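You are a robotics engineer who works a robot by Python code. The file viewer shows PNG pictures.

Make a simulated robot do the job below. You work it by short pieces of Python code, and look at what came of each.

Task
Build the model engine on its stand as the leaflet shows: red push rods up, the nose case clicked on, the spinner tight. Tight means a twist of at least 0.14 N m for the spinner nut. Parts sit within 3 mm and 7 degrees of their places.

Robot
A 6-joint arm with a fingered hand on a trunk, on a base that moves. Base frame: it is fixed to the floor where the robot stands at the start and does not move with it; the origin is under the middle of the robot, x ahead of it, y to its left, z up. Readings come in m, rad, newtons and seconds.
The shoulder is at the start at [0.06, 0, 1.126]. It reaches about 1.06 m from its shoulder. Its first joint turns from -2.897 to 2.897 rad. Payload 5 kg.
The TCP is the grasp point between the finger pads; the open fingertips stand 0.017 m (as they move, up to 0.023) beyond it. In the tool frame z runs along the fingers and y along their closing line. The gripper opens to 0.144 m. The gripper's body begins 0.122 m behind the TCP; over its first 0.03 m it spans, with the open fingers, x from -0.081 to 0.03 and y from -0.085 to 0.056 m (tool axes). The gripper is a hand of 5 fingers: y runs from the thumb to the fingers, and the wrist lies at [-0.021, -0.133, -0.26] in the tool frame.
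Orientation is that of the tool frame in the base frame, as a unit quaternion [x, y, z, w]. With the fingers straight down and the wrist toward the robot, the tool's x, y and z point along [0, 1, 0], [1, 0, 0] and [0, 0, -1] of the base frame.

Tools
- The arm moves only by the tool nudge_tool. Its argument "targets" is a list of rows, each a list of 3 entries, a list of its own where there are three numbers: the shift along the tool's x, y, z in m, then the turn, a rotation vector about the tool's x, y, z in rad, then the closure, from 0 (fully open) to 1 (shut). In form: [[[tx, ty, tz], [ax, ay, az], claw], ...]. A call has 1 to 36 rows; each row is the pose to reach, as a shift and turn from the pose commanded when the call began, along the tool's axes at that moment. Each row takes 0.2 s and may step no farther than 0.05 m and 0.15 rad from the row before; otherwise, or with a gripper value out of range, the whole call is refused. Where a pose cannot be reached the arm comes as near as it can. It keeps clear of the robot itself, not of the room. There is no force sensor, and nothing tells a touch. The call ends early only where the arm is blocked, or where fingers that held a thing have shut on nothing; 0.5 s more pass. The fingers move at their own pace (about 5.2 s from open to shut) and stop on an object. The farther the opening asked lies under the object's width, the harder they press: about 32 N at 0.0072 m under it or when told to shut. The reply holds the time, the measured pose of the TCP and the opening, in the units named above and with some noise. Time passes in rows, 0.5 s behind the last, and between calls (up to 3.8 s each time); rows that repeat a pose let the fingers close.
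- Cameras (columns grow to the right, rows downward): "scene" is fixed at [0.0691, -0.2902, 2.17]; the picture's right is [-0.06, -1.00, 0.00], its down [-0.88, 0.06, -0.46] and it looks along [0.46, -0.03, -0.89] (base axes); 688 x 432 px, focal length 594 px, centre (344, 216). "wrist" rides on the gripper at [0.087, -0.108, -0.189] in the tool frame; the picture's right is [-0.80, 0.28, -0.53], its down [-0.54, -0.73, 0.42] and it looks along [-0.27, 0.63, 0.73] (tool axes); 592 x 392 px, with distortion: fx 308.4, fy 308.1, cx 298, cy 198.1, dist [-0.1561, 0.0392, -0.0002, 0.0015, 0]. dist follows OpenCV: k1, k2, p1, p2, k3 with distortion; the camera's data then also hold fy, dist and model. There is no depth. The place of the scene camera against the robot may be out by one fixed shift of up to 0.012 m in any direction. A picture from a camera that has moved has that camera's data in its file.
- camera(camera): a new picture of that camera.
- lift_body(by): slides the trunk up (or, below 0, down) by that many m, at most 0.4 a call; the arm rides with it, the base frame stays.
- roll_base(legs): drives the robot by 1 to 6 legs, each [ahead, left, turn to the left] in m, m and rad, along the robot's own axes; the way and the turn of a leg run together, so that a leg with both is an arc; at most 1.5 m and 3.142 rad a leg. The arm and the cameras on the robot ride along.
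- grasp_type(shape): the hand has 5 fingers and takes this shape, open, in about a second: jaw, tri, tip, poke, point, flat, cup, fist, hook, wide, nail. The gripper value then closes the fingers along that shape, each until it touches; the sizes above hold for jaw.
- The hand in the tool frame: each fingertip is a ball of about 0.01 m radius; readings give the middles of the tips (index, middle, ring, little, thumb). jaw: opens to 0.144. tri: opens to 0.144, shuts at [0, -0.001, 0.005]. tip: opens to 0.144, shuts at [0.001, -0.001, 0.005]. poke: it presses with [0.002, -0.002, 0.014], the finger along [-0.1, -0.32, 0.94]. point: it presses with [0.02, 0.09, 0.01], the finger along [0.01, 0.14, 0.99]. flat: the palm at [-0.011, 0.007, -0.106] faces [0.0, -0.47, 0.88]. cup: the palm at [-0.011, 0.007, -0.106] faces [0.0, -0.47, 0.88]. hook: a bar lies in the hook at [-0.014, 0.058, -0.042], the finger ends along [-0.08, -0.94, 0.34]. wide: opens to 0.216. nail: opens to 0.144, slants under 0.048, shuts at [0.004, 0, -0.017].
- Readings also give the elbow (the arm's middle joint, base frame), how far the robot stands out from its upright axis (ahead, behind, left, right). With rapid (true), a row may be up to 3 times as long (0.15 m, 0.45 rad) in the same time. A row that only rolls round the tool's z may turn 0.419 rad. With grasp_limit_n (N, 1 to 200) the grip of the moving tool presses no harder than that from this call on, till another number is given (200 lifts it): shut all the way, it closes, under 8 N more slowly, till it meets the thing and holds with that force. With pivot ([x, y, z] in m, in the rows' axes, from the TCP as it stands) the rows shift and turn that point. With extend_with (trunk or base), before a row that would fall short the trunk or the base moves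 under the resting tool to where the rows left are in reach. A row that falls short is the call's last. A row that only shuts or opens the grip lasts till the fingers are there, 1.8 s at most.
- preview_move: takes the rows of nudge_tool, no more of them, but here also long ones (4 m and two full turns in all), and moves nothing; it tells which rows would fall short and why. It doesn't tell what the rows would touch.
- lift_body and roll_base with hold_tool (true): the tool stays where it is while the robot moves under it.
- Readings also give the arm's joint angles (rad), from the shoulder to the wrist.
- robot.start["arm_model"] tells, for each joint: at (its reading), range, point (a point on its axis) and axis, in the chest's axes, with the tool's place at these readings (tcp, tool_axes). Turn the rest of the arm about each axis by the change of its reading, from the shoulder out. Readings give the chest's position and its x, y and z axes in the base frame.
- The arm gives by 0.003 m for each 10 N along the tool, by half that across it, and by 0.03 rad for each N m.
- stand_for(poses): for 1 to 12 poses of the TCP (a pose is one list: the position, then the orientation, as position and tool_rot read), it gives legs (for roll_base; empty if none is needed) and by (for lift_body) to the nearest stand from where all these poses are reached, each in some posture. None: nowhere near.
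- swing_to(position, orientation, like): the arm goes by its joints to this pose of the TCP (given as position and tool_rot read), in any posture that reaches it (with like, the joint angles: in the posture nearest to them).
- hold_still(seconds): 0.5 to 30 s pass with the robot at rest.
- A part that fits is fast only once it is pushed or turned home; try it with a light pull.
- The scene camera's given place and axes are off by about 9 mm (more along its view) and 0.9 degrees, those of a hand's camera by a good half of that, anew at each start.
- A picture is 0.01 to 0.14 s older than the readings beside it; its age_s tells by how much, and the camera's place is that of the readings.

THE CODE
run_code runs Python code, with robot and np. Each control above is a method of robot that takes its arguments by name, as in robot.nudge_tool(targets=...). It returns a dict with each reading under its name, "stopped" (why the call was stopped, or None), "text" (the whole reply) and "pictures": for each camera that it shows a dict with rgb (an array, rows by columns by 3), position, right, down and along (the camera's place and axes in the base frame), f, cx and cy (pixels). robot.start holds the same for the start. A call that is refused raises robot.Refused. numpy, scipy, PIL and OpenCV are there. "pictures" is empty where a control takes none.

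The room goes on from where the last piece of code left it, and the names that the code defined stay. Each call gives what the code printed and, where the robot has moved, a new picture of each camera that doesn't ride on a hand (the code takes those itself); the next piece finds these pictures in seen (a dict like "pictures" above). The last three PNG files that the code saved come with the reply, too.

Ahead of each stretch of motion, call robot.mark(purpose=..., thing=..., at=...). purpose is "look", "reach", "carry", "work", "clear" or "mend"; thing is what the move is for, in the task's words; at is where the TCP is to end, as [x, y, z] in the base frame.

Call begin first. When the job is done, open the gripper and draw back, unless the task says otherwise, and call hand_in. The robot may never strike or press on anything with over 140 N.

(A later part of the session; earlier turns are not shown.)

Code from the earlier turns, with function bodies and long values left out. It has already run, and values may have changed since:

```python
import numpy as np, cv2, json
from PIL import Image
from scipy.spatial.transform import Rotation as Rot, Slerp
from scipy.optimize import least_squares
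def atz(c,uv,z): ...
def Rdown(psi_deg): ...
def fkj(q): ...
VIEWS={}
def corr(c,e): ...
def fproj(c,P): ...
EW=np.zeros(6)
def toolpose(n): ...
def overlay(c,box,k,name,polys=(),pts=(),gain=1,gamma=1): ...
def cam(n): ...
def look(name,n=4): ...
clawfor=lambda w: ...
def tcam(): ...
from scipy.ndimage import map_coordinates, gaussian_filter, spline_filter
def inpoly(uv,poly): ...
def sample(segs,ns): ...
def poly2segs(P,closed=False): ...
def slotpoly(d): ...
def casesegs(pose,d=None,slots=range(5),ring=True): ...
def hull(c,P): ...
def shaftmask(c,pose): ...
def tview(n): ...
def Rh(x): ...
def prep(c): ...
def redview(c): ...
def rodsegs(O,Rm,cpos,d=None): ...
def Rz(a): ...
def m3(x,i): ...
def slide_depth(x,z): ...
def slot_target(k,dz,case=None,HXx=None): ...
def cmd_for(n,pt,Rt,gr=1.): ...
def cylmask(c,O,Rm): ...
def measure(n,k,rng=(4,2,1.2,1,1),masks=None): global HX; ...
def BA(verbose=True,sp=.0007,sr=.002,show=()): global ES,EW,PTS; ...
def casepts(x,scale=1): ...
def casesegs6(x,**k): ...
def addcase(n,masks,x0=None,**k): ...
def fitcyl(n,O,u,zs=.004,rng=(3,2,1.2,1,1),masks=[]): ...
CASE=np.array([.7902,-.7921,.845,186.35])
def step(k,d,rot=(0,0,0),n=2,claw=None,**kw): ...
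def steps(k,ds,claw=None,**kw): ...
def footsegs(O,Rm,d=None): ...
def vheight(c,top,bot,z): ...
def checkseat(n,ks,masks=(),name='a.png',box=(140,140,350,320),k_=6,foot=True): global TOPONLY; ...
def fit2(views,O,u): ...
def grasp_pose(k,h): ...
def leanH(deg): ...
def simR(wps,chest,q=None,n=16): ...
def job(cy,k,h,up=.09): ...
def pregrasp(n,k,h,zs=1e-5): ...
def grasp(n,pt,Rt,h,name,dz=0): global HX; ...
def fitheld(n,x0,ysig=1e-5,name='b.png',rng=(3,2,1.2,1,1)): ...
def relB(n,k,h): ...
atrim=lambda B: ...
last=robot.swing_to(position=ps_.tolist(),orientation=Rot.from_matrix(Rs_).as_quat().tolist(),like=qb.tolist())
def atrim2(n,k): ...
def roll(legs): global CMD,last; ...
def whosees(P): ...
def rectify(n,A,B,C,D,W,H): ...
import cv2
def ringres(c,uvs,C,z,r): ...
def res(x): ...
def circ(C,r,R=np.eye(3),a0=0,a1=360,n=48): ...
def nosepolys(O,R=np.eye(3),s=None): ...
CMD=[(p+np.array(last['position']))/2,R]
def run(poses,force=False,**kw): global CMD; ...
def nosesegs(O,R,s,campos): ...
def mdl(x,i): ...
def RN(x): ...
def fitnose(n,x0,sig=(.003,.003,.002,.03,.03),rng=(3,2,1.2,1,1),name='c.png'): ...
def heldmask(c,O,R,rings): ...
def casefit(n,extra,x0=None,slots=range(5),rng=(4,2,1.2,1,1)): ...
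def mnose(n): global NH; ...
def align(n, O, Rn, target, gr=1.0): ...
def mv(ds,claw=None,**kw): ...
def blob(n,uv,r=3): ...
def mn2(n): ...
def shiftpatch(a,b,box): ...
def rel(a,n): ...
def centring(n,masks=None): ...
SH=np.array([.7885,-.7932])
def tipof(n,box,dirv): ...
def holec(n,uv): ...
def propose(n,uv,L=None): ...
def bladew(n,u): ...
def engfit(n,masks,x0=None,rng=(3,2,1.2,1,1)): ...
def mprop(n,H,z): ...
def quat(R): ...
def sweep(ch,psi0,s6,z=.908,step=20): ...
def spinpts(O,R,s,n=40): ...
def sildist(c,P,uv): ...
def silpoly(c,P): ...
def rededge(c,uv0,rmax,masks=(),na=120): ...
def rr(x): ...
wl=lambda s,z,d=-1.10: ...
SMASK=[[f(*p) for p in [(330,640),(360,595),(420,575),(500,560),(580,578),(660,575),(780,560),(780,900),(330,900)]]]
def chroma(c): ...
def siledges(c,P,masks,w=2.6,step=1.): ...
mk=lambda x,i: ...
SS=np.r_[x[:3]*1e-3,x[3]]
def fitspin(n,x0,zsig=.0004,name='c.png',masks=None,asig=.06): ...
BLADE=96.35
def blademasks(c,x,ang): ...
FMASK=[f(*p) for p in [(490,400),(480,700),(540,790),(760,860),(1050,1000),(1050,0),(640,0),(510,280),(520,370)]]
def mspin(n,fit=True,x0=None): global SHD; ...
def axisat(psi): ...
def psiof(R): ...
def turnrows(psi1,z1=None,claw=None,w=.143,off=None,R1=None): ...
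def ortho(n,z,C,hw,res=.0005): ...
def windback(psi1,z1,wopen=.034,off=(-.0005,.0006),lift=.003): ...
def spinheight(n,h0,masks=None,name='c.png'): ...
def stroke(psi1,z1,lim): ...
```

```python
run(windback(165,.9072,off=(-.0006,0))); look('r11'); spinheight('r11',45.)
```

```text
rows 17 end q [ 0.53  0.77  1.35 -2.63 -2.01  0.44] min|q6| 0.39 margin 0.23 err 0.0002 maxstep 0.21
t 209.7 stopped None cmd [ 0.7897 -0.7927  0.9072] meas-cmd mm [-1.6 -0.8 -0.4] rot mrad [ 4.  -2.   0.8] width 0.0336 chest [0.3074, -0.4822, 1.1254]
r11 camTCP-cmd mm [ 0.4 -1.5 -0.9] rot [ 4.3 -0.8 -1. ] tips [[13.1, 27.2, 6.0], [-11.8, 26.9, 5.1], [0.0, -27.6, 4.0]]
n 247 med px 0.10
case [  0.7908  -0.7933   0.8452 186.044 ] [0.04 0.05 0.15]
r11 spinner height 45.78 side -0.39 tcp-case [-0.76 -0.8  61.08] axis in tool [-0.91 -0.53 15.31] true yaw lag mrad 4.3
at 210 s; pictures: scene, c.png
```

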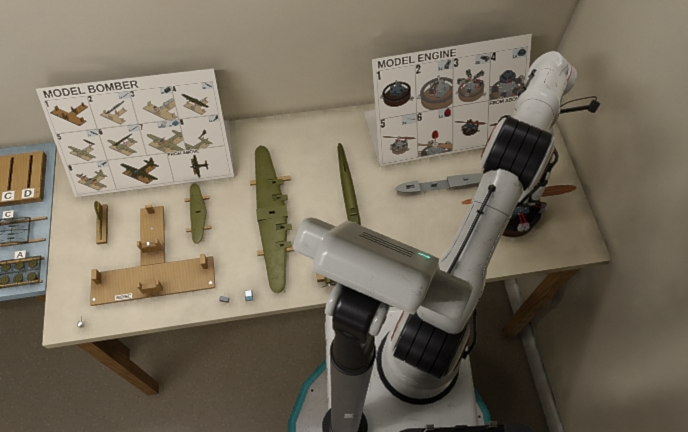

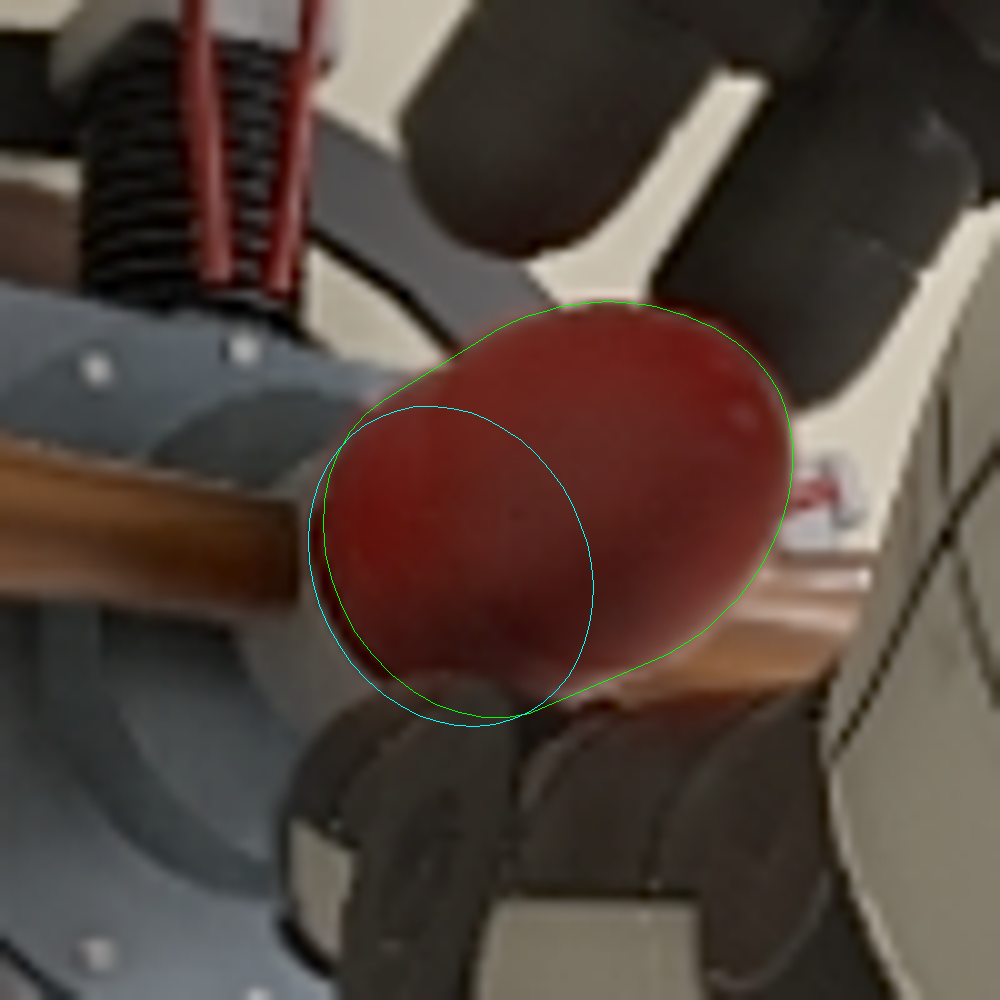

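```python
stroke(-15,.9063,12); look('r12'); spinheight('r12',45.,name=None)
run(windback(165,.9066,off=(-.0005,.0003))); look('r13'); spinheight('r13',45.,name=None)
assert not last['stopped']
stroke(-15,.9057,12); look('r14'); spinheight('r14',44.5)
```

```text
offset mm [-0.6 -0. ]
rows 25 end q [ 0.81  0.24  2.22 -1.8  -0.39  1.56] min|q6| 0.39 margin 0.23 err 0.0000 maxstep 0.12
t 215.8 stopped None cmd [ 0.7874 -0.7924  0.9063] meas-cmd mm [ 0.1  0.1 -0.8] rot mrad [ 2.4 -3.2 -2. ] width 0.0179 chest [0.3071, -0.4817, 1.1253]
r12 camTCP-cmd mm [ 1.6  1.9 -1.9] rot [ 2.8 -4.3 -0.7] tips [[12.9, 18.4, 6.3], [-13.4, 19.3, 5.9], [0.4, -20.8, 4.4]]
n 249 med px 0.10
case [  0.7894  -0.7917   0.8447 185.0745] [0.04 0.07 0.13]
r12 spinner height 44.66 side -0.49 tcp-case [-0.37  1.16 59.74] axis in tool [-1.08  0.61 15.08] true yaw lag mrad 21.5
rows 17 end q [ 0.53  0.77  1.35 -2.63 -2.01  0.44] min|q6| 0.39 margin 0.23 err 0.0002 maxstep 0.21
t 220.5 stopped None cmd [ 0.7895 -0.7929  0.9066] meas-cmd mm [-0.8 -0.2 -0.4] rot mrad [-0.4 -2.8 -4.8] width 0.0338 chest [0.3074, -0.4821, 1.1254]
r13 camTCP-cmd mm [ 1.5 -0.7 -0.7] rot [ 0.7 -1.1 -1.5] tips [[12.4, 26.5, 5.7], [-13.2, 28.4, 5.9], [-0.1, -27.6, 4.0]]
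n 247 med px 0.10
case [  0.7904  -0.7926   0.8454 186.3012] [0.04 0.05 0.14]
r13 spinner height 45.08 side -0.35 tcp-case [ 0.61 -1.1  60.53] axis in tool [-0.89  0.89 15.45] true yaw lag mrad -0.7
offset mm [-0.5  0.3]
rows 25 end q [ 0.8   0.24  2.22 -1.79 -0.39  1.56] min|q6| 0.39 margin 0.23 err 0.0000 maxstep 0.12
t 226.7 stopped None cmd [ 0.7876 -0.7921  0.9057] meas-cmd mm [-0.5 -0.1  0.6] rot mrad [ 4.4  0.8 -2. ] width 0.0196 chest [0.3068, -0.4819, 1.1253]
r14 camTCP-cmd mm [ 1.4  0.8 -1.4] rot [ 3.  -3.2 -1.6] tips [[12.6, 18.8, 4.9], [-12.8, 19.3, 4.9], [1.2, -21.3, 4.3]]
n 252 med px 0.10
case [  0.7895  -0.7919   0.8445 186.4496] [0.04 0.06 0.13]
r14 spinner height 44.31 side -0.24 tcp-case [-0.54  0.55 59.84] axis in tool [-0.45  0.63 15.53] true yaw lag mrad -3.4
at 227 s; pictures: scene, c.png
```

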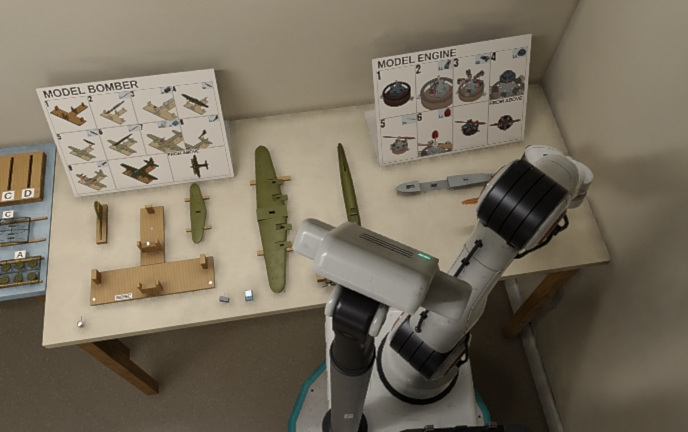

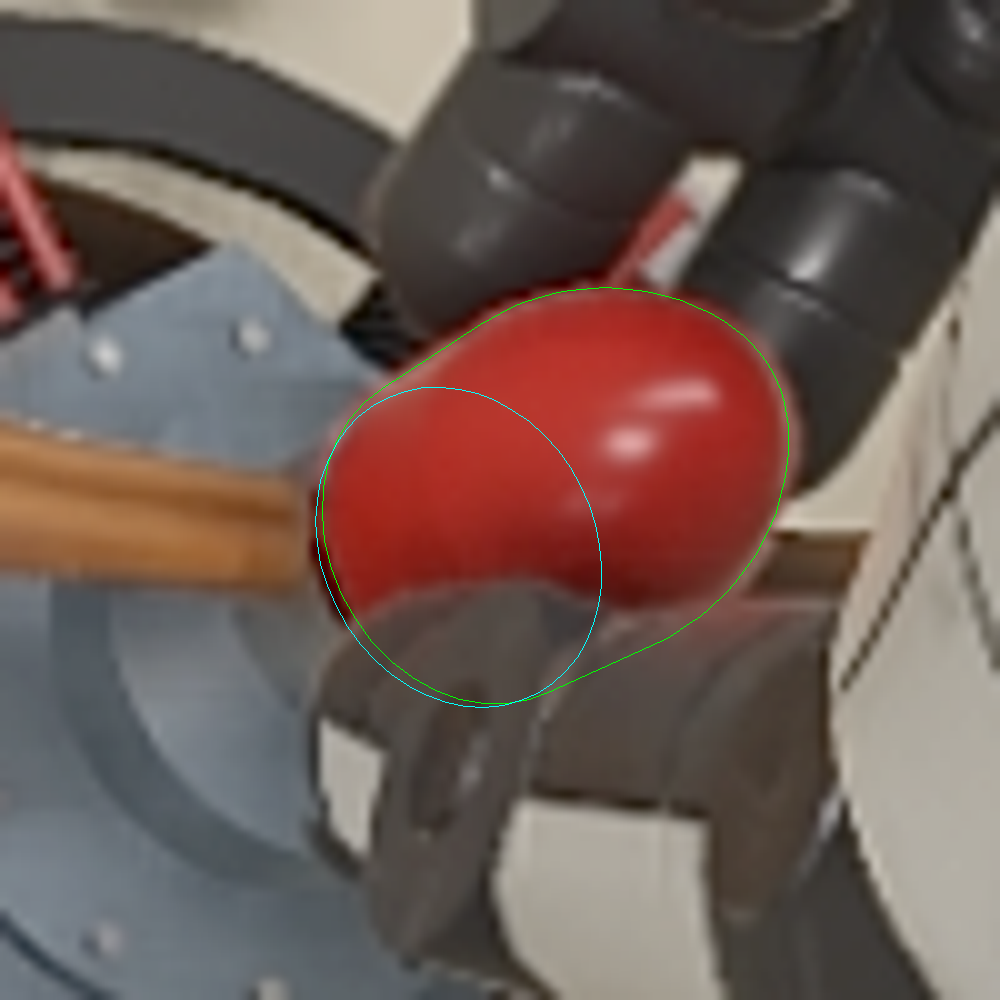

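```python
def bladeang(n):
    c=corr(VIEWS[n],EW); X=VIEWS[n]['case']; im=c['rgb'].astype(float); s=(im[...,0]-im[...,2])/(im[...,0]+im[...,2]+1); a=np.arange(0,360,.1); out=[]
    for r in (.135,.142):
        uv=fproj(c,X[:3]+np.c_[r*np.cos(np.radians(a)),r*np.sin(np.radians(a)),0*a+.035]); v=map_coordinates(s,[uv[:,1],uv[:,0]],order=1)>.36; g=map_coordinates(im[...,0],[uv[:,1],uv[:,0]],order=1)>45; k=a[v&g&(uv[:,0]<260)]; out.append(round(float(np.median(k))%180,2) if len(k) else None)
    print(n,'blade',out,'case yaw %.2f'%X[3])
for n in ('r9','r10','r11','r12','r13','r14'): bladeang(n)
run(windback(165,.9062,off=(-.0005,.0003))); look('r15'); spinheight('r15',44.3,name=None); bladeang('r15')
assert not last['stopped']
stroke(-15,.9055,12); look('r16'); spinheight('r16',43.7); bladeang('r16')
```

```text
r9 blade [96.65, 96.65] case yaw 186.39
r10 blade [95.25, 95.35] case yaw 186.39
r11 blade [96.2, 96.2] case yaw 186.04
r12 blade [94.1, 94.25] case yaw 185.07
r13 blade [96.4, 96.4] case yaw 186.30
r14 blade [95.35, 95.5] case yaw 186.45
rows 17 end q [ 0.53  0.77  1.35 -2.63 -2.01  0.44] min|q6| 0.39 margin 0.23 err 0.0002 maxstep 0.21
t 231.3 stopped None cmd [ 0.7895 -0.7929  0.9062] meas-cmd mm [-1.  -0.7  0.3] rot mrad [ 2.  4. -2.] width 0.0344 chest [0.3074, -0.4822, 1.1254]
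r15 camTCP-cmd mm [-0.6 -1.6 -1.1] rot [ 4.1  1.9 -1.1] tips [[13.1, 27.2, 6.6], [-13.2, 27.6, 6.5], [-0.6, -27.6, 3.8]]
n 246 med px 0.10
case [  0.7896  -0.7936   0.8454 186.3985] [0.04 0.05 0.14]
r15 spinner height 44.50 side -0.26 tcp-case [-0.6  -1.   59.75] axis in tool [-1.07 -0.36 15.25] true yaw lag mrad -1.9
r15 blade [96.65, 96.65] case yaw 186.40
offset mm [-0.5  0.3]
rows 25 end q [ 0.8   0.24  2.22 -1.79 -0.39  1.55] min|q6| 0.39 margin 0.23 err 0.0000 maxstep 0.12
t 237.5 stopped None cmd [ 0.7876 -0.7921  0.9055] meas-cmd mm [-0.9  0.7 -2.1] rot mrad [ 0.8 -4.4 -9.2] width 0.0198 chest [0.307, -0.4819, 1.1254]
r16 camTCP-cmd mm [ 1.5  1.8 -1.1] rot [ 0.4 -4.  -7.6] tips [[12.6, 17.7, 6.0], [-12.0, 18.8, 5.3], [0.7, -21.0, 4.4]]
n 245 med px 0.10
case [  0.7894  -0.7914   0.8459 186.1239] [0.04 0.07 0.13]
r16 spinner height 43.45 side -0.59 tcp-case [-0.3   1.09 58.46] axis in tool [-1.    0.52 15.01] true yaw lag mrad -3.6
r16 blade [95.3, 95.5] case yaw 186.12
at 238 s; pictures: scene, c.png
```

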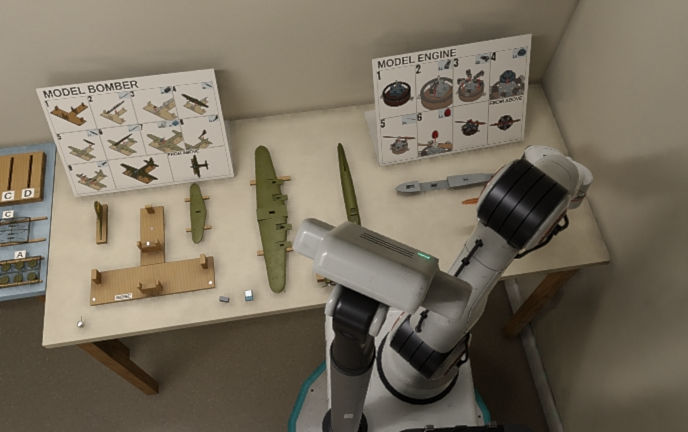

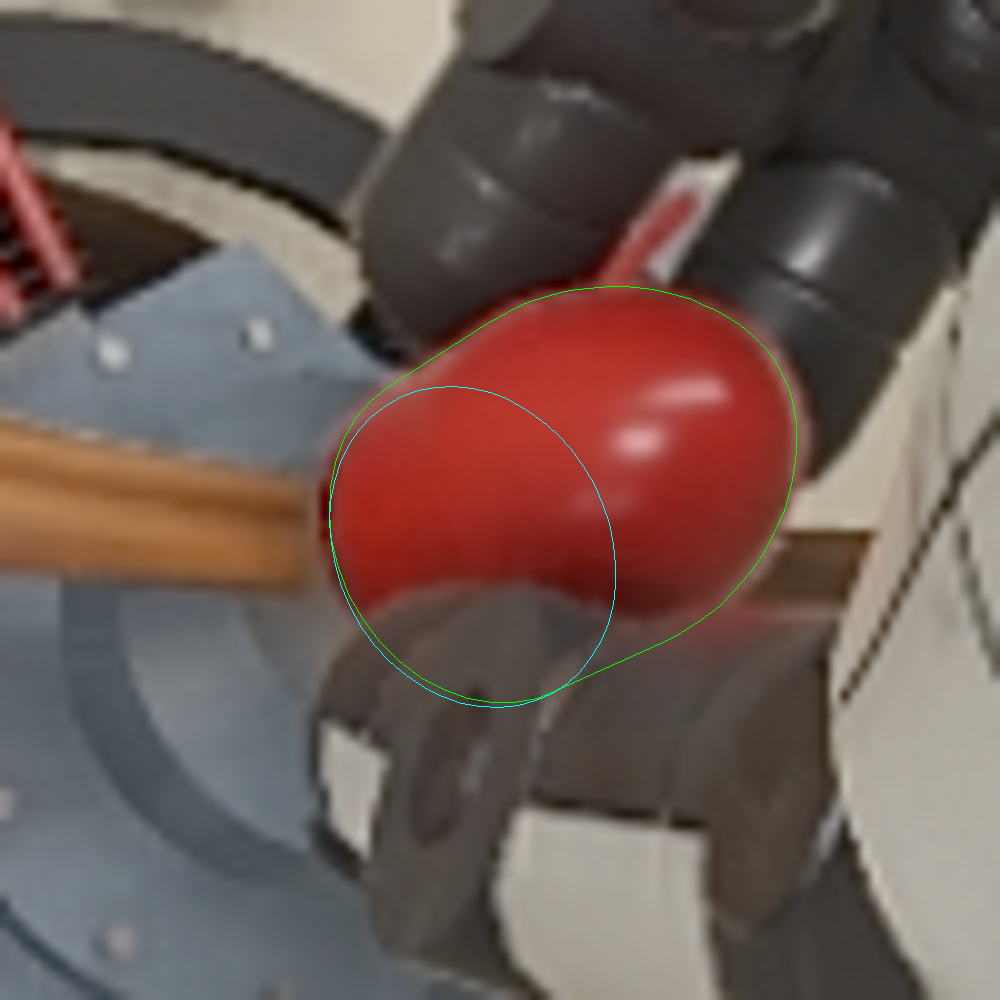

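```python
run(windback(165,.9060,off=(-.0005,.0003))); look('r17'); spinheight('r17',43.8,name=None); bladeang('r17')
assert not last['stopped']
stroke(-15,.9057,12); look('r18'); spinheight('r18',43.2); bladeang('r18')
def fing(n,ref='r10'): print(n,'thumb',shiftpatch(ref,n,(277,272,312,296)),'index',shiftpatch(ref,n,(290,205,306,225)),'middle',shiftpatch(ref,n,(312,224,328,238)),np.round(VIEWS[n]['tips'][[0,1,4],:2]*1e3,1).tolist())
for n in ('r8','r12','r14','r16','r18'): fing(n)
```

```text
rows 17 end q [ 0.53  0.77  1.35 -2.63 -2.01  0.44] min|q6| 0.38 margin 0.23 err 0.0002 maxstep 0.21
t 242.1 stopped None cmd [ 0.7895 -0.7929  0.906 ] meas-cmd mm [0.2 0.7 0.2] rot mrad [ 0.   0.  -4.8] width 0.0349 chest [0.3074, -0.4821, 1.1254]
r17 camTCP-cmd mm [ 0.4 -1.7 -0.7] rot [ 1.1  0.2 -1.3] tips [[12.9, 28.0, 5.8], [-12.3, 27.0, 6.1], [-0.3, -28.9, 3.7]]
n 233 med px 0.10
case [  0.7899  -0.7944   0.8456 186.2489] [0.04 0.05 0.14]
r17 spinner height 44.07 side -0.13 tcp-case [ 0.03 -0.19 59.73] axis in tool [-0.16  0.08 15.66] true yaw lag mrad 0.5
r17 blade [96.55, 96.5] case yaw 186.25
offset mm [-0.5  0.3]
rows 25 end q [ 0.8   0.24  2.22 -1.79 -0.39  1.56] min|q6| 0.39 margin 0.23 err 0.0000 maxstep 0.12
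t 248.7 stopped None cmd [ 0.7876 -0.7921  0.9057] meas-cmd mm [-1.7 -0.8 -0.3] rot mrad [-0.4 -2.8 -7.6] width 0.0212 chest [0.3069, -0.4821, 1.1253]
r18 camTCP-cmd mm [ 0.6 -0.1 -2.1] rot [-0.7 -3.2 -7.6] tips [[13.0, 18.1, 6.0], [-12.7, 19.8, 5.1], [-0.3, -21.1, 3.6]]
n 251 med px 0.10
case [  0.7887  -0.7936   0.8445 186.0144] [0.04 0.06 0.13]
r18 spinner height 42.77 side -0.61 tcp-case [-0.54  1.4  59.1 ] axis in tool [-1.21  0.84 16.33] true yaw lag mrad -1.8
r18 blade [95.25, 95.4] case yaw 186.01
r8 thumb [-0.41  0.34] index [0.27 0.19] middle [0.1  1.19] [[12.8, 17.6], [-10.8, 19.6], [0.0, -21.5]]
r12 thumb [-0.62  0.81] index [-0.68  0.35] middle [0.02 1.57] [[12.9, 18.4], [-13.4, 19.3], [0.4, -20.8]]
r14 thumb [-0.98  0.88] index [ 0.46 -0.26] middle [0.34 1.81] [[12.6, 18.8], [-12.8, 19.3], [1.2, -21.3]]
r16 thumb [-0.93  1.84] index [-1.1   0.53] middle [0.08 1.1 ] [[12.6, 17.7], [-12.0, 18.8], [0.7, -21.0]]
r18 thumb [-0.09  2.04] index [ 0.16 -0.45] middle [0.92 1.33] [[13.0, 18.1], [-12.7, 19.8], [-0.3, -21.1]]
at 249 s; pictures: scene, c.png
```

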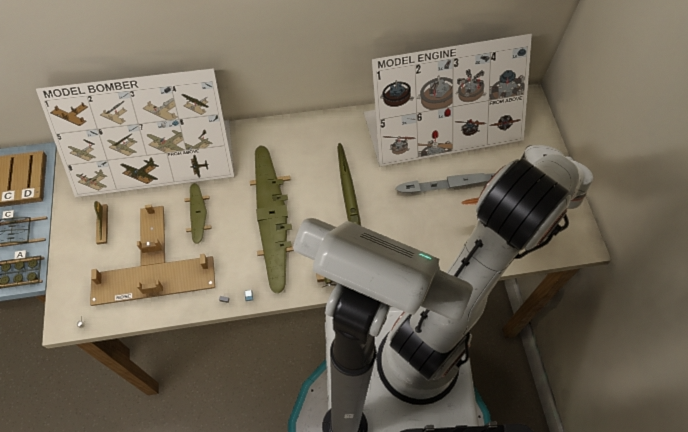

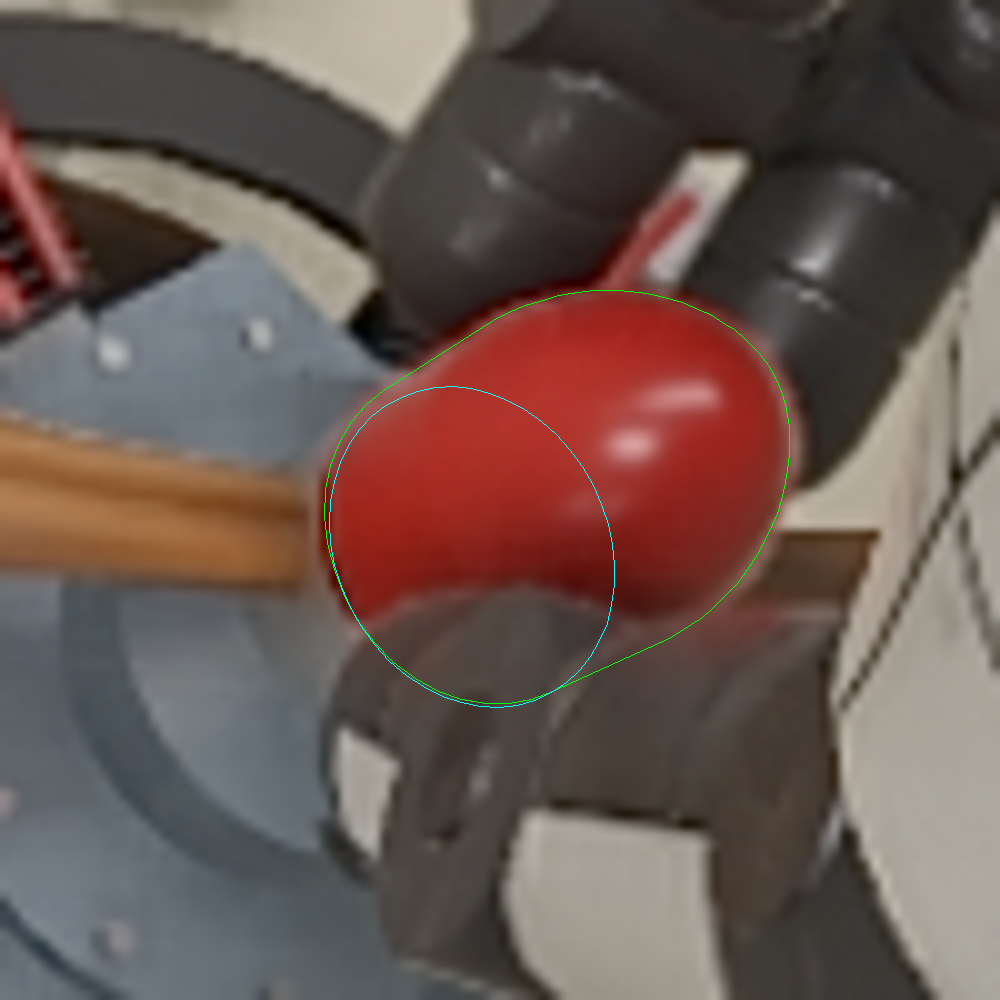

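```python
run(windback(165,.9054,off=(-.0005,.0003))); look('r19'); spinheight('r19',43.3,name='b.png'); bladeang('r19')
assert not last['stopped']
stroke(-15,.9053,14); look('r20'); spinheight('r20',42.6); bladeang('r20'); fing('r20')
```

```text
rows 17 end q [ 0.53  0.78  1.35 -2.63 -2.01  0.44] min|q6| 0.38 margin 0.23 err 0.0002 maxstep 0.21
t 253.4 stopped None cmd [ 0.7895 -0.7929  0.9054] meas-cmd mm [ 0.2 -0.5 -1. ] rot mrad [ 1.6  1.2 -4.8] width 0.0346 chest [0.3074, -0.4822, 1.1254]
r19 camTCP-cmd mm [-0.2 -0.8 -1.1] rot [ 3.  -0.4 -3.1] tips [[12.8, 27.4, 5.1], [-12.7, 26.2, 6.0], [0.0, -27.9, 3.3]]
n 248 med px 0.10
case [  0.7883  -0.7929   0.8455 186.2954] [0.04 0.05 0.14]
r19 spinner height 43.20 side -0.32 tcp-case [ 1.07 -0.79 58.79] axis in tool [-0.43  1.24 15.59] true yaw lag mrad -2.2
r19 blade [96.5, 96.45] case yaw 186.30
offset mm [-0.5  0.3]
rows 25 end q [ 0.8   0.24  2.22 -1.79 -0.39  1.55] min|q6| 0.39 margin 0.23 err 0.0000 maxstep 0.12
t 259.6 stopped None cmd [ 0.7876 -0.7921  0.9053] meas-cmd mm [ 1.   0.5 -0.3] rot mrad [ 5.6 -0.7 -0.4] width 0.0189 chest [0.307, -0.4819, 1.1253]
r20 camTCP-cmd mm [1.8 1.7 0.1] rot [ 4.  -2.8  2.4] tips [[12.0, 17.3, 6.2], [-13.2, 19.5, 6.0], [-1.7, -21.6, 4.0]]
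n 249 med px 0.10
case [  0.7896  -0.7913   0.8467 185.9281] [0.04 0.06 0.13]
r20 spinner height 42.25 side -0.40 tcp-case [-0.15  0.83 58.66] axis in tool [-0.84  0.33 16.4 ] true yaw lag mrad 9.7
r20 blade [95.05, 95.2] case yaw 185.93
r20 thumb [0.85 2.65] index [0.37 0.31] middle [0.15 2.57] [[12.0, 17.3], [-13.2, 19.5], [-1.7, -21.6]]
at 260 s; pictures: scene, b.png, c.png
```

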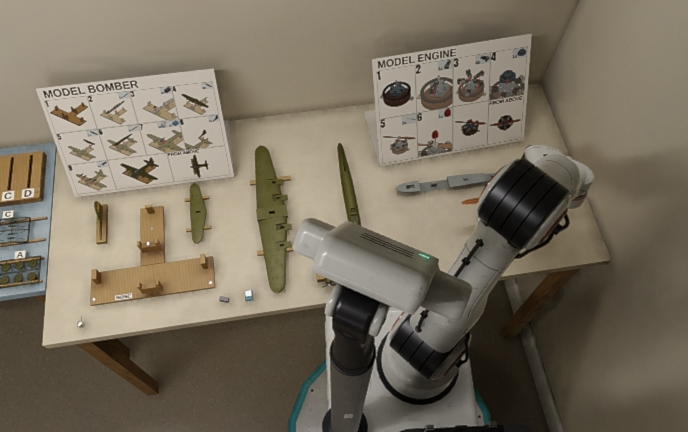

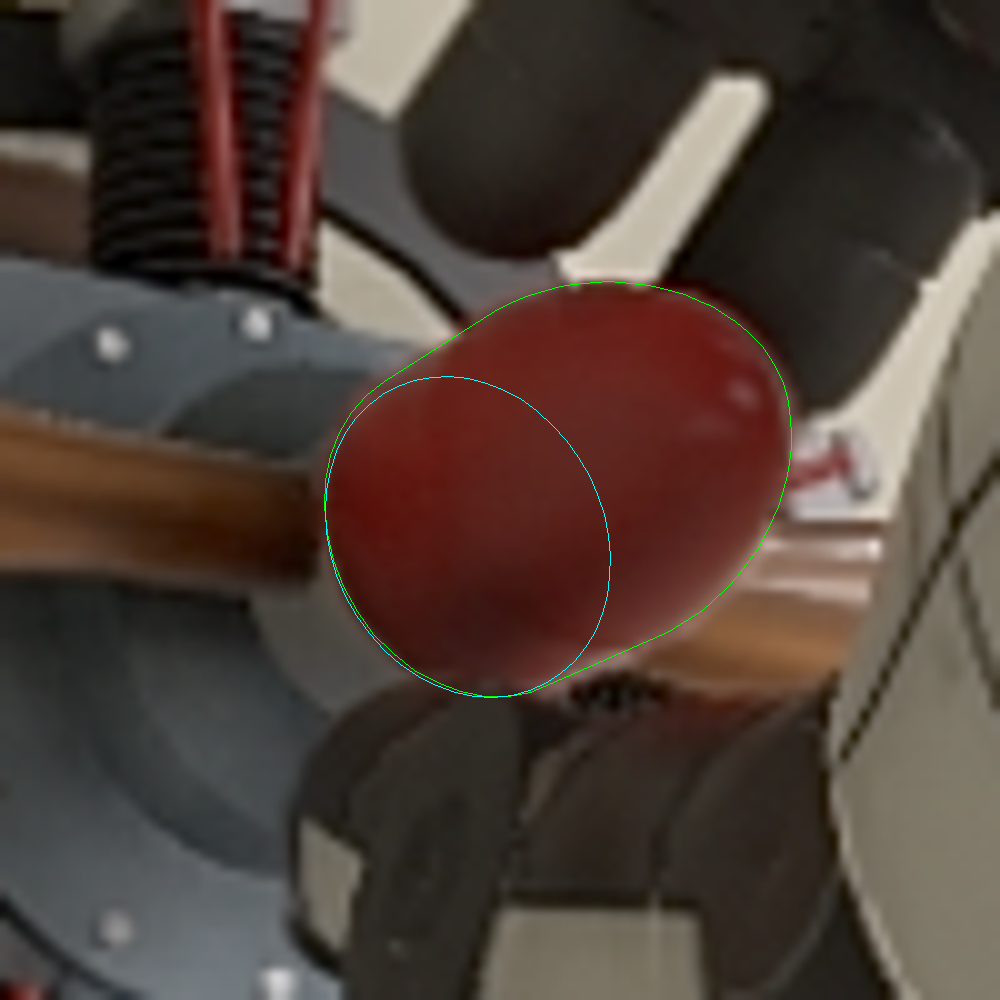

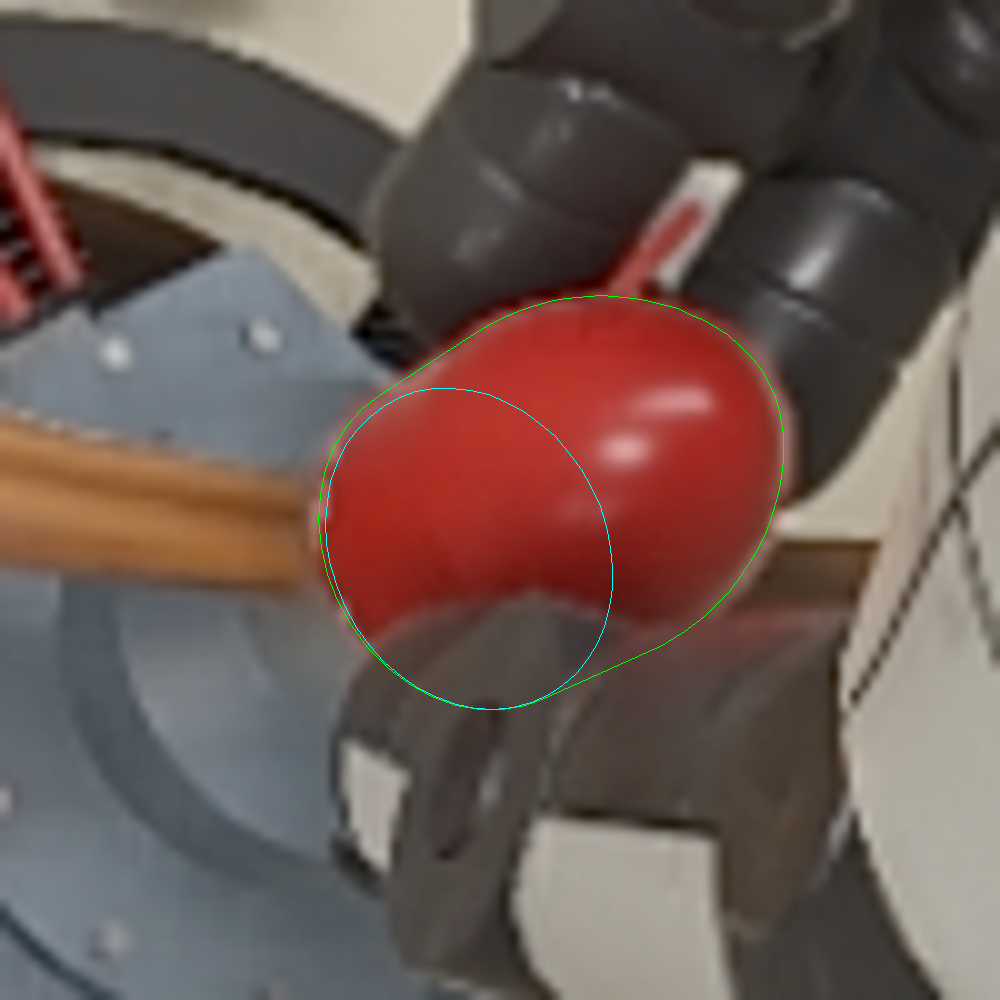

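```python
run(windback(165,.9050,off=(-.0005,.0003))); look('r21'); spinheight('r21',42.7,name='b.png'); bladeang('r21')
assert not last['stopped']
stroke(-15,.9050,16); look('r22'); spinheight('r22',42.); bladeang('r22'); fing('r22')
```

```text
rows 17 end q [ 0.53  0.78  1.35 -2.64 -2.01  0.44] min|q6| 0.39 margin 0.23 err 0.0002 maxstep 0.21
t 264.3 stopped None cmd [ 0.7895 -0.7929  0.905 ] meas-cmd mm [-0.3 -0.6  0.6] rot mrad [-2.8  0.4 -2. ] width 0.0345 chest [0.3073, -0.4821, 1.1254]
r21 camTCP-cmd mm [ 0.2 -2.1 -1.1] rot [-1.9 -0.6 -0.6] tips [[11.9, 27.5, 6.3], [-11.6, 26.9, 4.6], [0.0, -27.6, 3.8]]
n 238 med px 0.10
case [  0.7893  -0.7944   0.8451 186.2698] [0.04 0.05 0.15]
r21 spinner height 42.95 side -0.23 tcp-case [ 0.37 -0.64 58.81] axis in tool [-0.55  0.54 15.86] true yaw lag mrad 0.8
r21 blade [96.35, 96.3] case yaw 186.27
offset mm [-0.5  0.3]
rows 25 end q [ 0.8   0.24  2.22 -1.79 -0.39  1.55] min|q6| 0.39 margin 0.23 err 0.0000 maxstep 0.12
t 270.7 stopped None cmd [ 0.7876 -0.7921  0.905 ] meas-cmd mm [-0.8  1.9 -0.2] rot mrad [ 3.7 -4.8 -2. ] width 0.0184 chest [0.307, -0.4819, 1.1253]
r22 camTCP-cmd mm [ 0.3  0.  -2.1] rot [ 3.9 -2.5 -3.1] tips [[14.2, 16.1, 5.9], [-11.2, 20.2, 4.6], [-1.3, -19.9, 4.7]]
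n 253 med px 0.10
case [  0.7885  -0.7933   0.8446 186.529 ] [0.04 0.07 0.14]
r22 spinner height 41.93 side -0.15 tcp-case [-0.7   1.23 58.23] axis in tool [-1.08  0.97 16.29] true yaw lag mrad -6.2
r22 blade [95.55, 95.65] case yaw 186.53
r22 thumb [1.48 2.23] index [-1.61  1.15] middle [0.12 0.34] [[14.2, 16.1], [-11.2, 20.2], [-1.3, -19.9]]
at 271 s; pictures: scene, b.png, c.png
```

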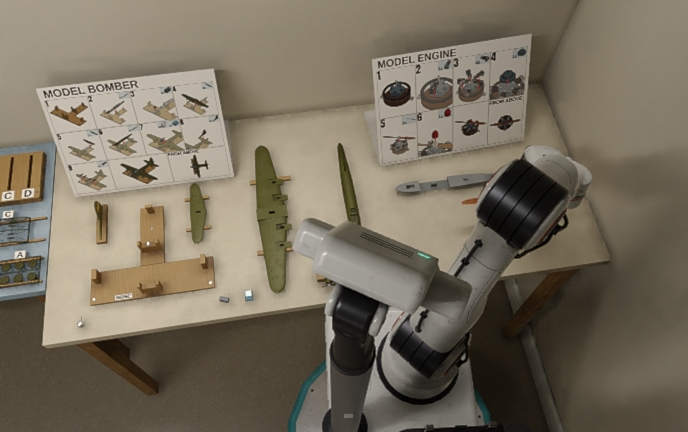

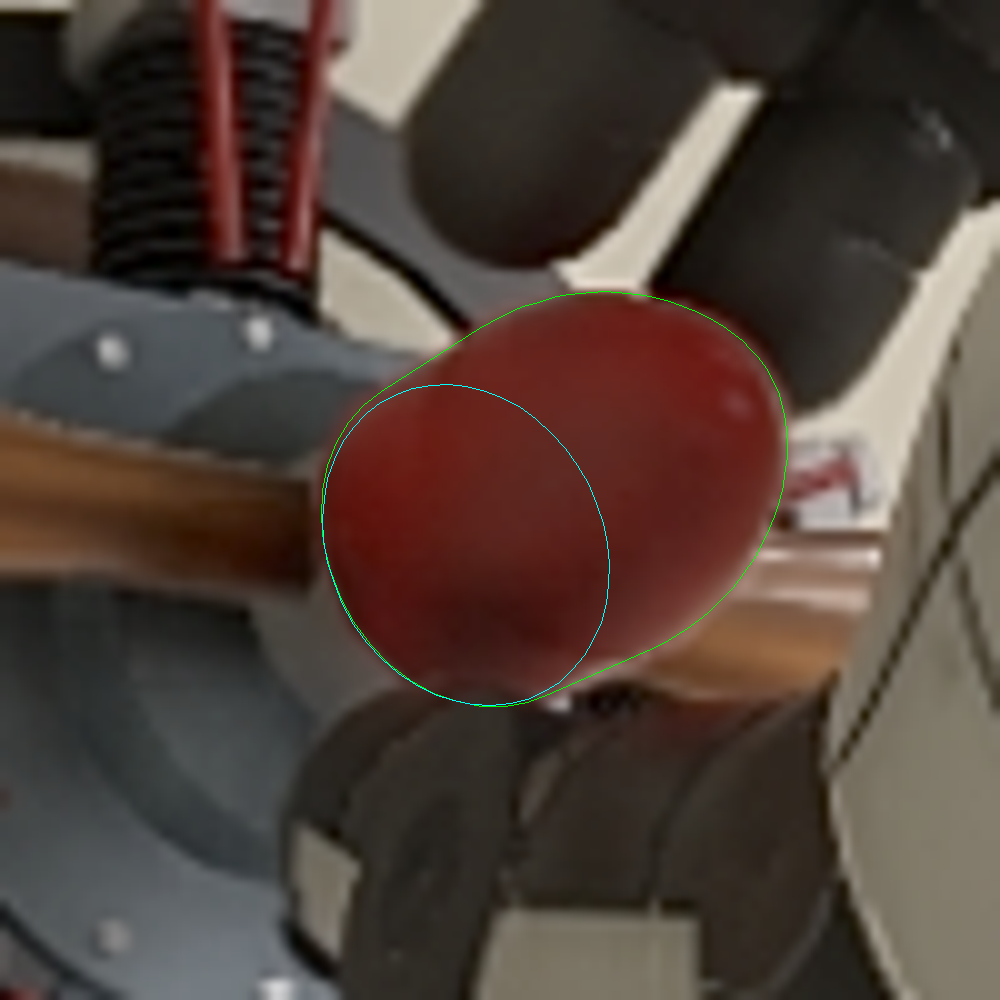

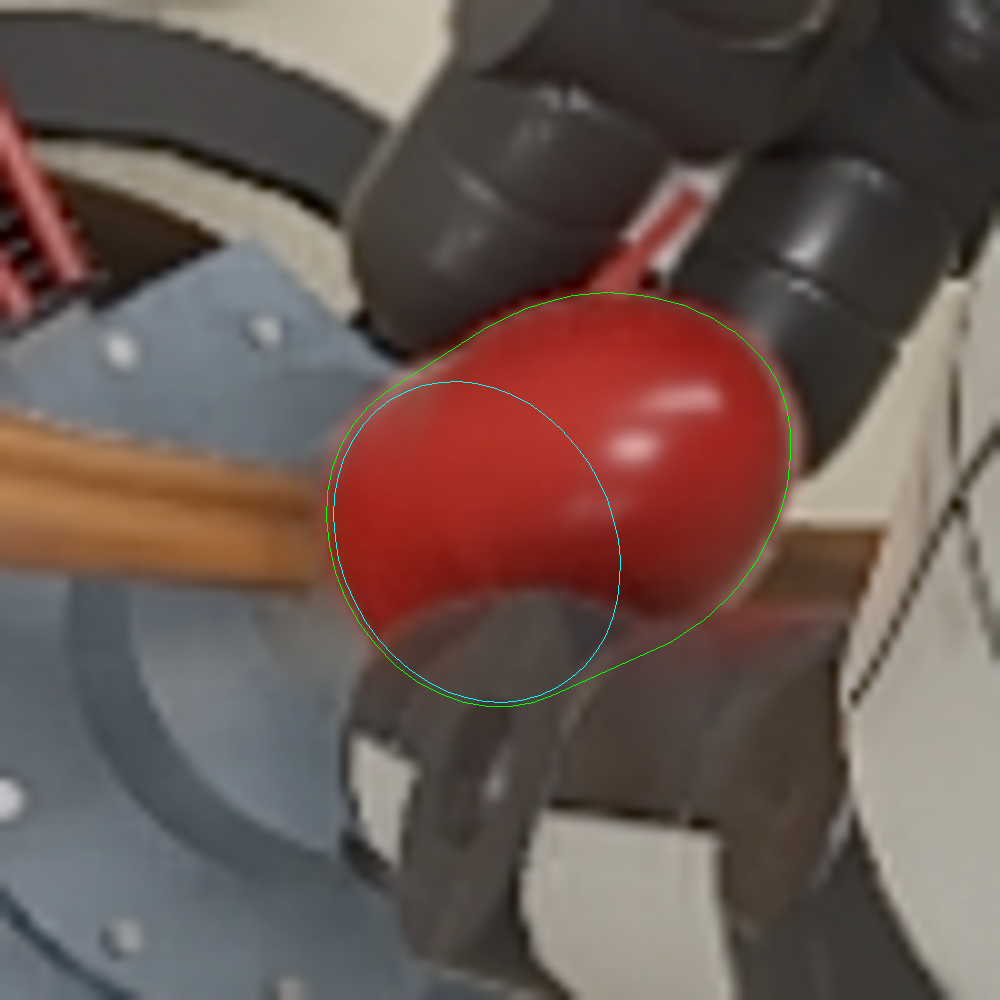

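```python
run(windback(55,.9052,off=(-.0005,.0003))); look('r23'); spinheight('r23',42.2,name='b.png')
p0,R0=CMD[0].copy(),CMD[1].copy(); ZS=p0[2]
run([(p0,R0,1.),(p0-[0,0,.002],R0,1.),(p0-[0,0,.0045],R0,1.),(p0-[0,0,.0068],R0,1.)],grasp_limit_n=17); look('r24'); spinheight('r24',42.2)
```

```text
rows 9 end q [ 0.88  0.58  1.7  -2.07 -1.38  1.32] min|q6| 0.39 margin 0.34 err 0.0001 maxstep 0.21
t 273.7 stopped None cmd [ 0.7867 -0.7937  0.9052] meas-cmd mm [-0.3  0.2  0. ] rot mrad [ 2.6 -5.  -2.9] width 0.0346 chest [0.3069, -0.4824, 1.1254]
r23 camTCP-cmd mm [ 0.1 -0.  -0.8] rot [ 2.6 -3.  -2.9] tips [[12.6, 26.1, 6.3], [-11.9, 27.1, 6.0], [0.1, -28.7, 4.1]]
n 282 med px 0.10
case [  0.7881  -0.7931   0.8453 186.401 ] [0.06 0.04 0.17]
r23 spinner height 41.96 side -0.03 tcp-case [-1.28 -0.67 59.11] axis in tool [-0.64  1.22 17.15] true yaw lag mrad -3.8
rows 4 end q [ 0.88  0.59  1.7  -2.07 -1.36  1.3 ] min|q6| 1.36 margin 0.80 err 0.0000 maxstep 0.00
t 275.8 stopped None cmd [ 0.7867 -0.7937  0.8984] meas-cmd mm [0.1 0.  6.8] rot mrad [ 3.9 -7.5 -4.8] width 0.0195 chest [0.3049, -0.4824, 1.1262]
r24 camTCP-cmd mm [0.9 1.2 4. ] rot [ 3.5 -8.5 -4.7] tips [[13.5, 17.6, 5.9], [-11.9, 19.2, 4.5], [0.2, -20.1, 4.2]]
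n 277 med px 0.10
case [  0.7887  -0.7923   0.8454 186.7456] [0.06 0.04 0.17]
r24 spinner height 41.87 side -0.35 tcp-case [-1.14 -0.17 56.98] axis in tool [-0.76  0.68 15.12] true yaw lag mrad -11.5
at 276 s; pictures: scene, b.png, c.png
```

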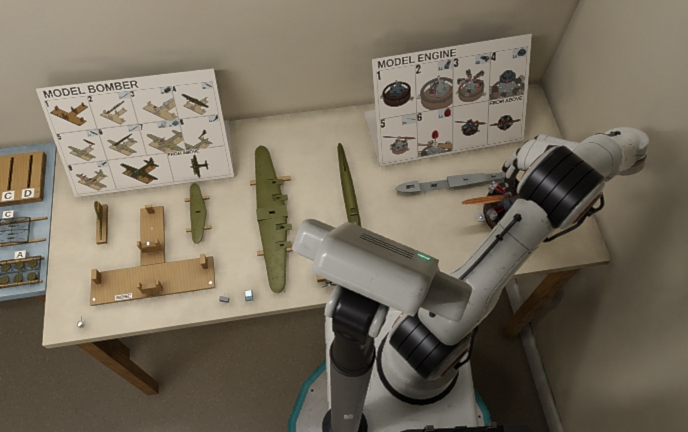

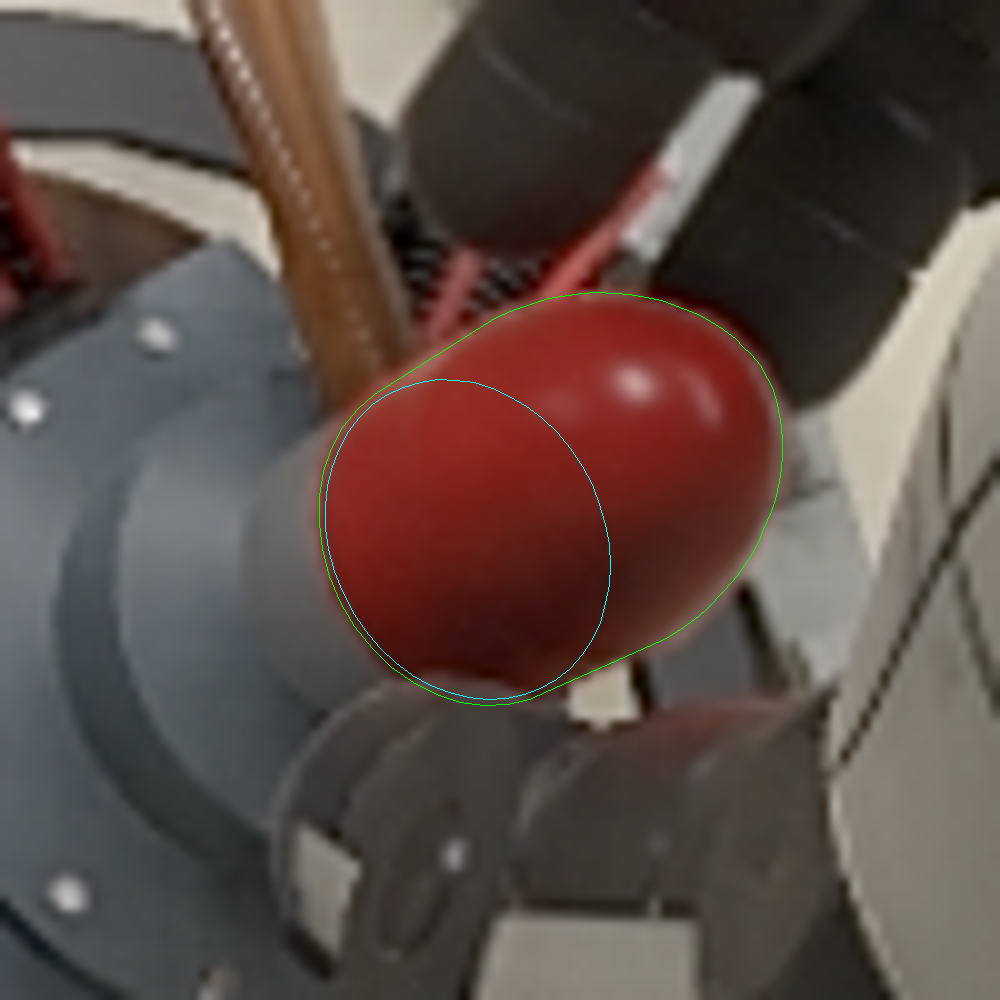

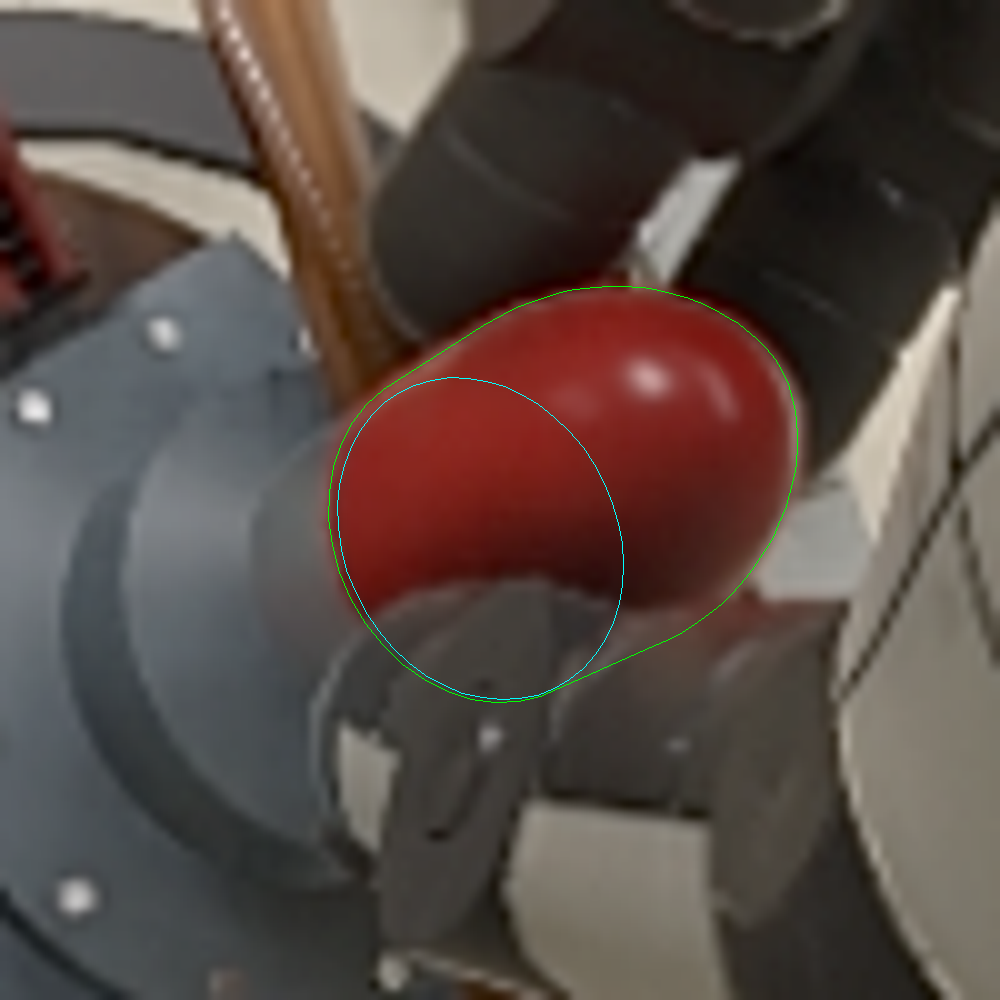

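```python
p0,R0=CMD[0].copy(),CMD[1].copy(); p1=np.r_[p0[:2],ZS-.0008]
keep=CMD; CMD=[p1,R0]; T_=turnrows(-15,.9046,claw=1.,w=.12); CMD=keep
robot.mark(purpose='work',thing='spinner',at=[float(v) for v in T_[-1][0]])
run([((p0+p1)/2,R0,1.),(p1,R0,1.),(p1,R0,1.),(p1,R0,1.)]+T_,grasp_limit_n=30); look('r25'); spinheight('r25',42.); bladeang('r25'); fing('r25'); fing('r22')
```

```text
offset mm [-0.5  0.3]
rows 16 end q [ 0.8   0.25  2.21 -1.78 -0.38  1.55] min|q6| 0.38 margin 0.35 err 0.0000 maxstep 0.10
t 279.5 stopped None cmd [ 0.7876 -0.7921  0.9046] meas-cmd mm [ 4.1  4.1 -0.8] rot mrad [ 5.2 -3.5  6.4] width 0.0124 chest [0.308, -0.4802, 1.126]
r25 camTCP-cmd mm [ 5.8  5.4 -0.5] rot [ 3.4 -4.2  8.2] tips [[11.7, 14.6, 5.4], [-12.1, 17.1, 5.9], [16.3, 1.5, -3.1]]
n 224 med px 0.10
case [  0.7896  -0.7923   0.8456 186.1903] [0.04 0.07 0.14]
Traceback (most recent call last):
  File "code163", line 4, in <module>
    run([((p0+p1)/2,R0,1.),(p1,R0,1.),(p1,R0,1.),(p1,R0,1.)]+T_,grasp_limit_n=30); look('r25'); spinheight('r25',42.); bladeang('r25'); fing('r25'); fing('r22')
                                                                                                ~~~~~~~~~~^^^^^^^^^^^
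  File "code154", line 14, in spinheight
    x=least_squares(lambda x:sildist(c,mk(x),e),x+1e-3,loss='soft_l1',f_scale=.2).x
      ~~~~~~~~~~~~~^^^^^^^^^^^^^^^^^^^^^^^^^^^^^^^^^^^^^^^^^^^^^^^^^^^^^^^^^^^^^^
  File "code154", line 14, in <lambda>
    x=least_squares(lambda x:sildist(c,mk(x),e),x+1e-3,loss='soft_l1',f_scale=.2).x
                             ~~~~~~~^^^^^^^^^^^
  File "code141", line 8, in sildist
    h=ConvexHull(fproj(c,P)); return (uv@h.equations[:,:2].T+h.equations[:,2]).max(1)
                                      ~~^~~~~~~~~~~~~~~~~~~~
ValueError: matmul: Input operand 1 has a mismatch in its core dimension 0, with gufunc signature (n?,k),(k,m?)->(n?,m?) (size 2 is different from 0)
at 280 s; pictures: scene
```

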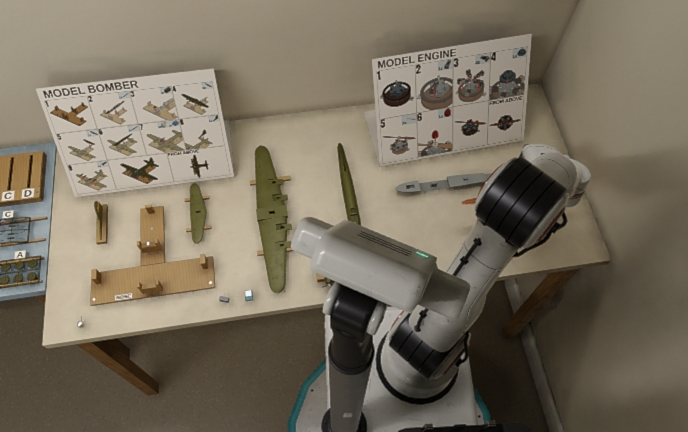

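```python
c=cam('r25'); X=VIEWS['r25']['case']
overlay(c,(0,0,592,392),2,'a.png')
overlay(c,(220,185,360,325),7,'b.png',polys=[(silpoly(c,spinpts(X[:3]+[0,0,.042],np.eye(3),SS)),'lime'),(circ(X[:3]+[0,0,.042],.013),'cyan')],gamma=.7)
bladeang('r25'); print(last['text']); p,R=toolpose('r25'); print(R.T@(X[:3]+[0,0,.042]-p)*1e3)
```

```text
r25 blade [95.45, 95.6] case yaw 186.19
time_s: 279.5
position: [0.7917, -0.788, 0.9038]
tool_rot: [0.791, 0.611, 0.003, -0.001]
gripper_width: 0.0124
shape: tri
fingertips: [[0.0117, 0.0146, 0.0054], [-0.0121, 0.0171, 0.0059], [-0.0362, -0.007, -0.0933], [-0.0514, -0.0079, -0.1003], [0.0163, 0.0015, -0.0031]]
joint angles: [0.796, 0.243, 0.0, 2.218, -1.78, -0.389, 1.548]
elbow: [0.4532, -0.5696, 1.4583]
joints allow a turn about the tool's z of: [0.349, -3.491]
trunk travel left (down, up): [-0.535, 0.055]
robot x, y, heading: [0.3082, -0.4822, -0.002]
stands out: [0.556, 0.319, 0.319, 0.4]
chest position: [0.308, -0.4802, 1.126]
chest axes: [[1.0, -0.0011, -0.0016], [0.0011, 1.0, -0.0006], [0.0016, 0.0006, 1.0]]
[-6.3526 -2.4099 16.4276]
at 280 s; pictures: a.png, b.png
```

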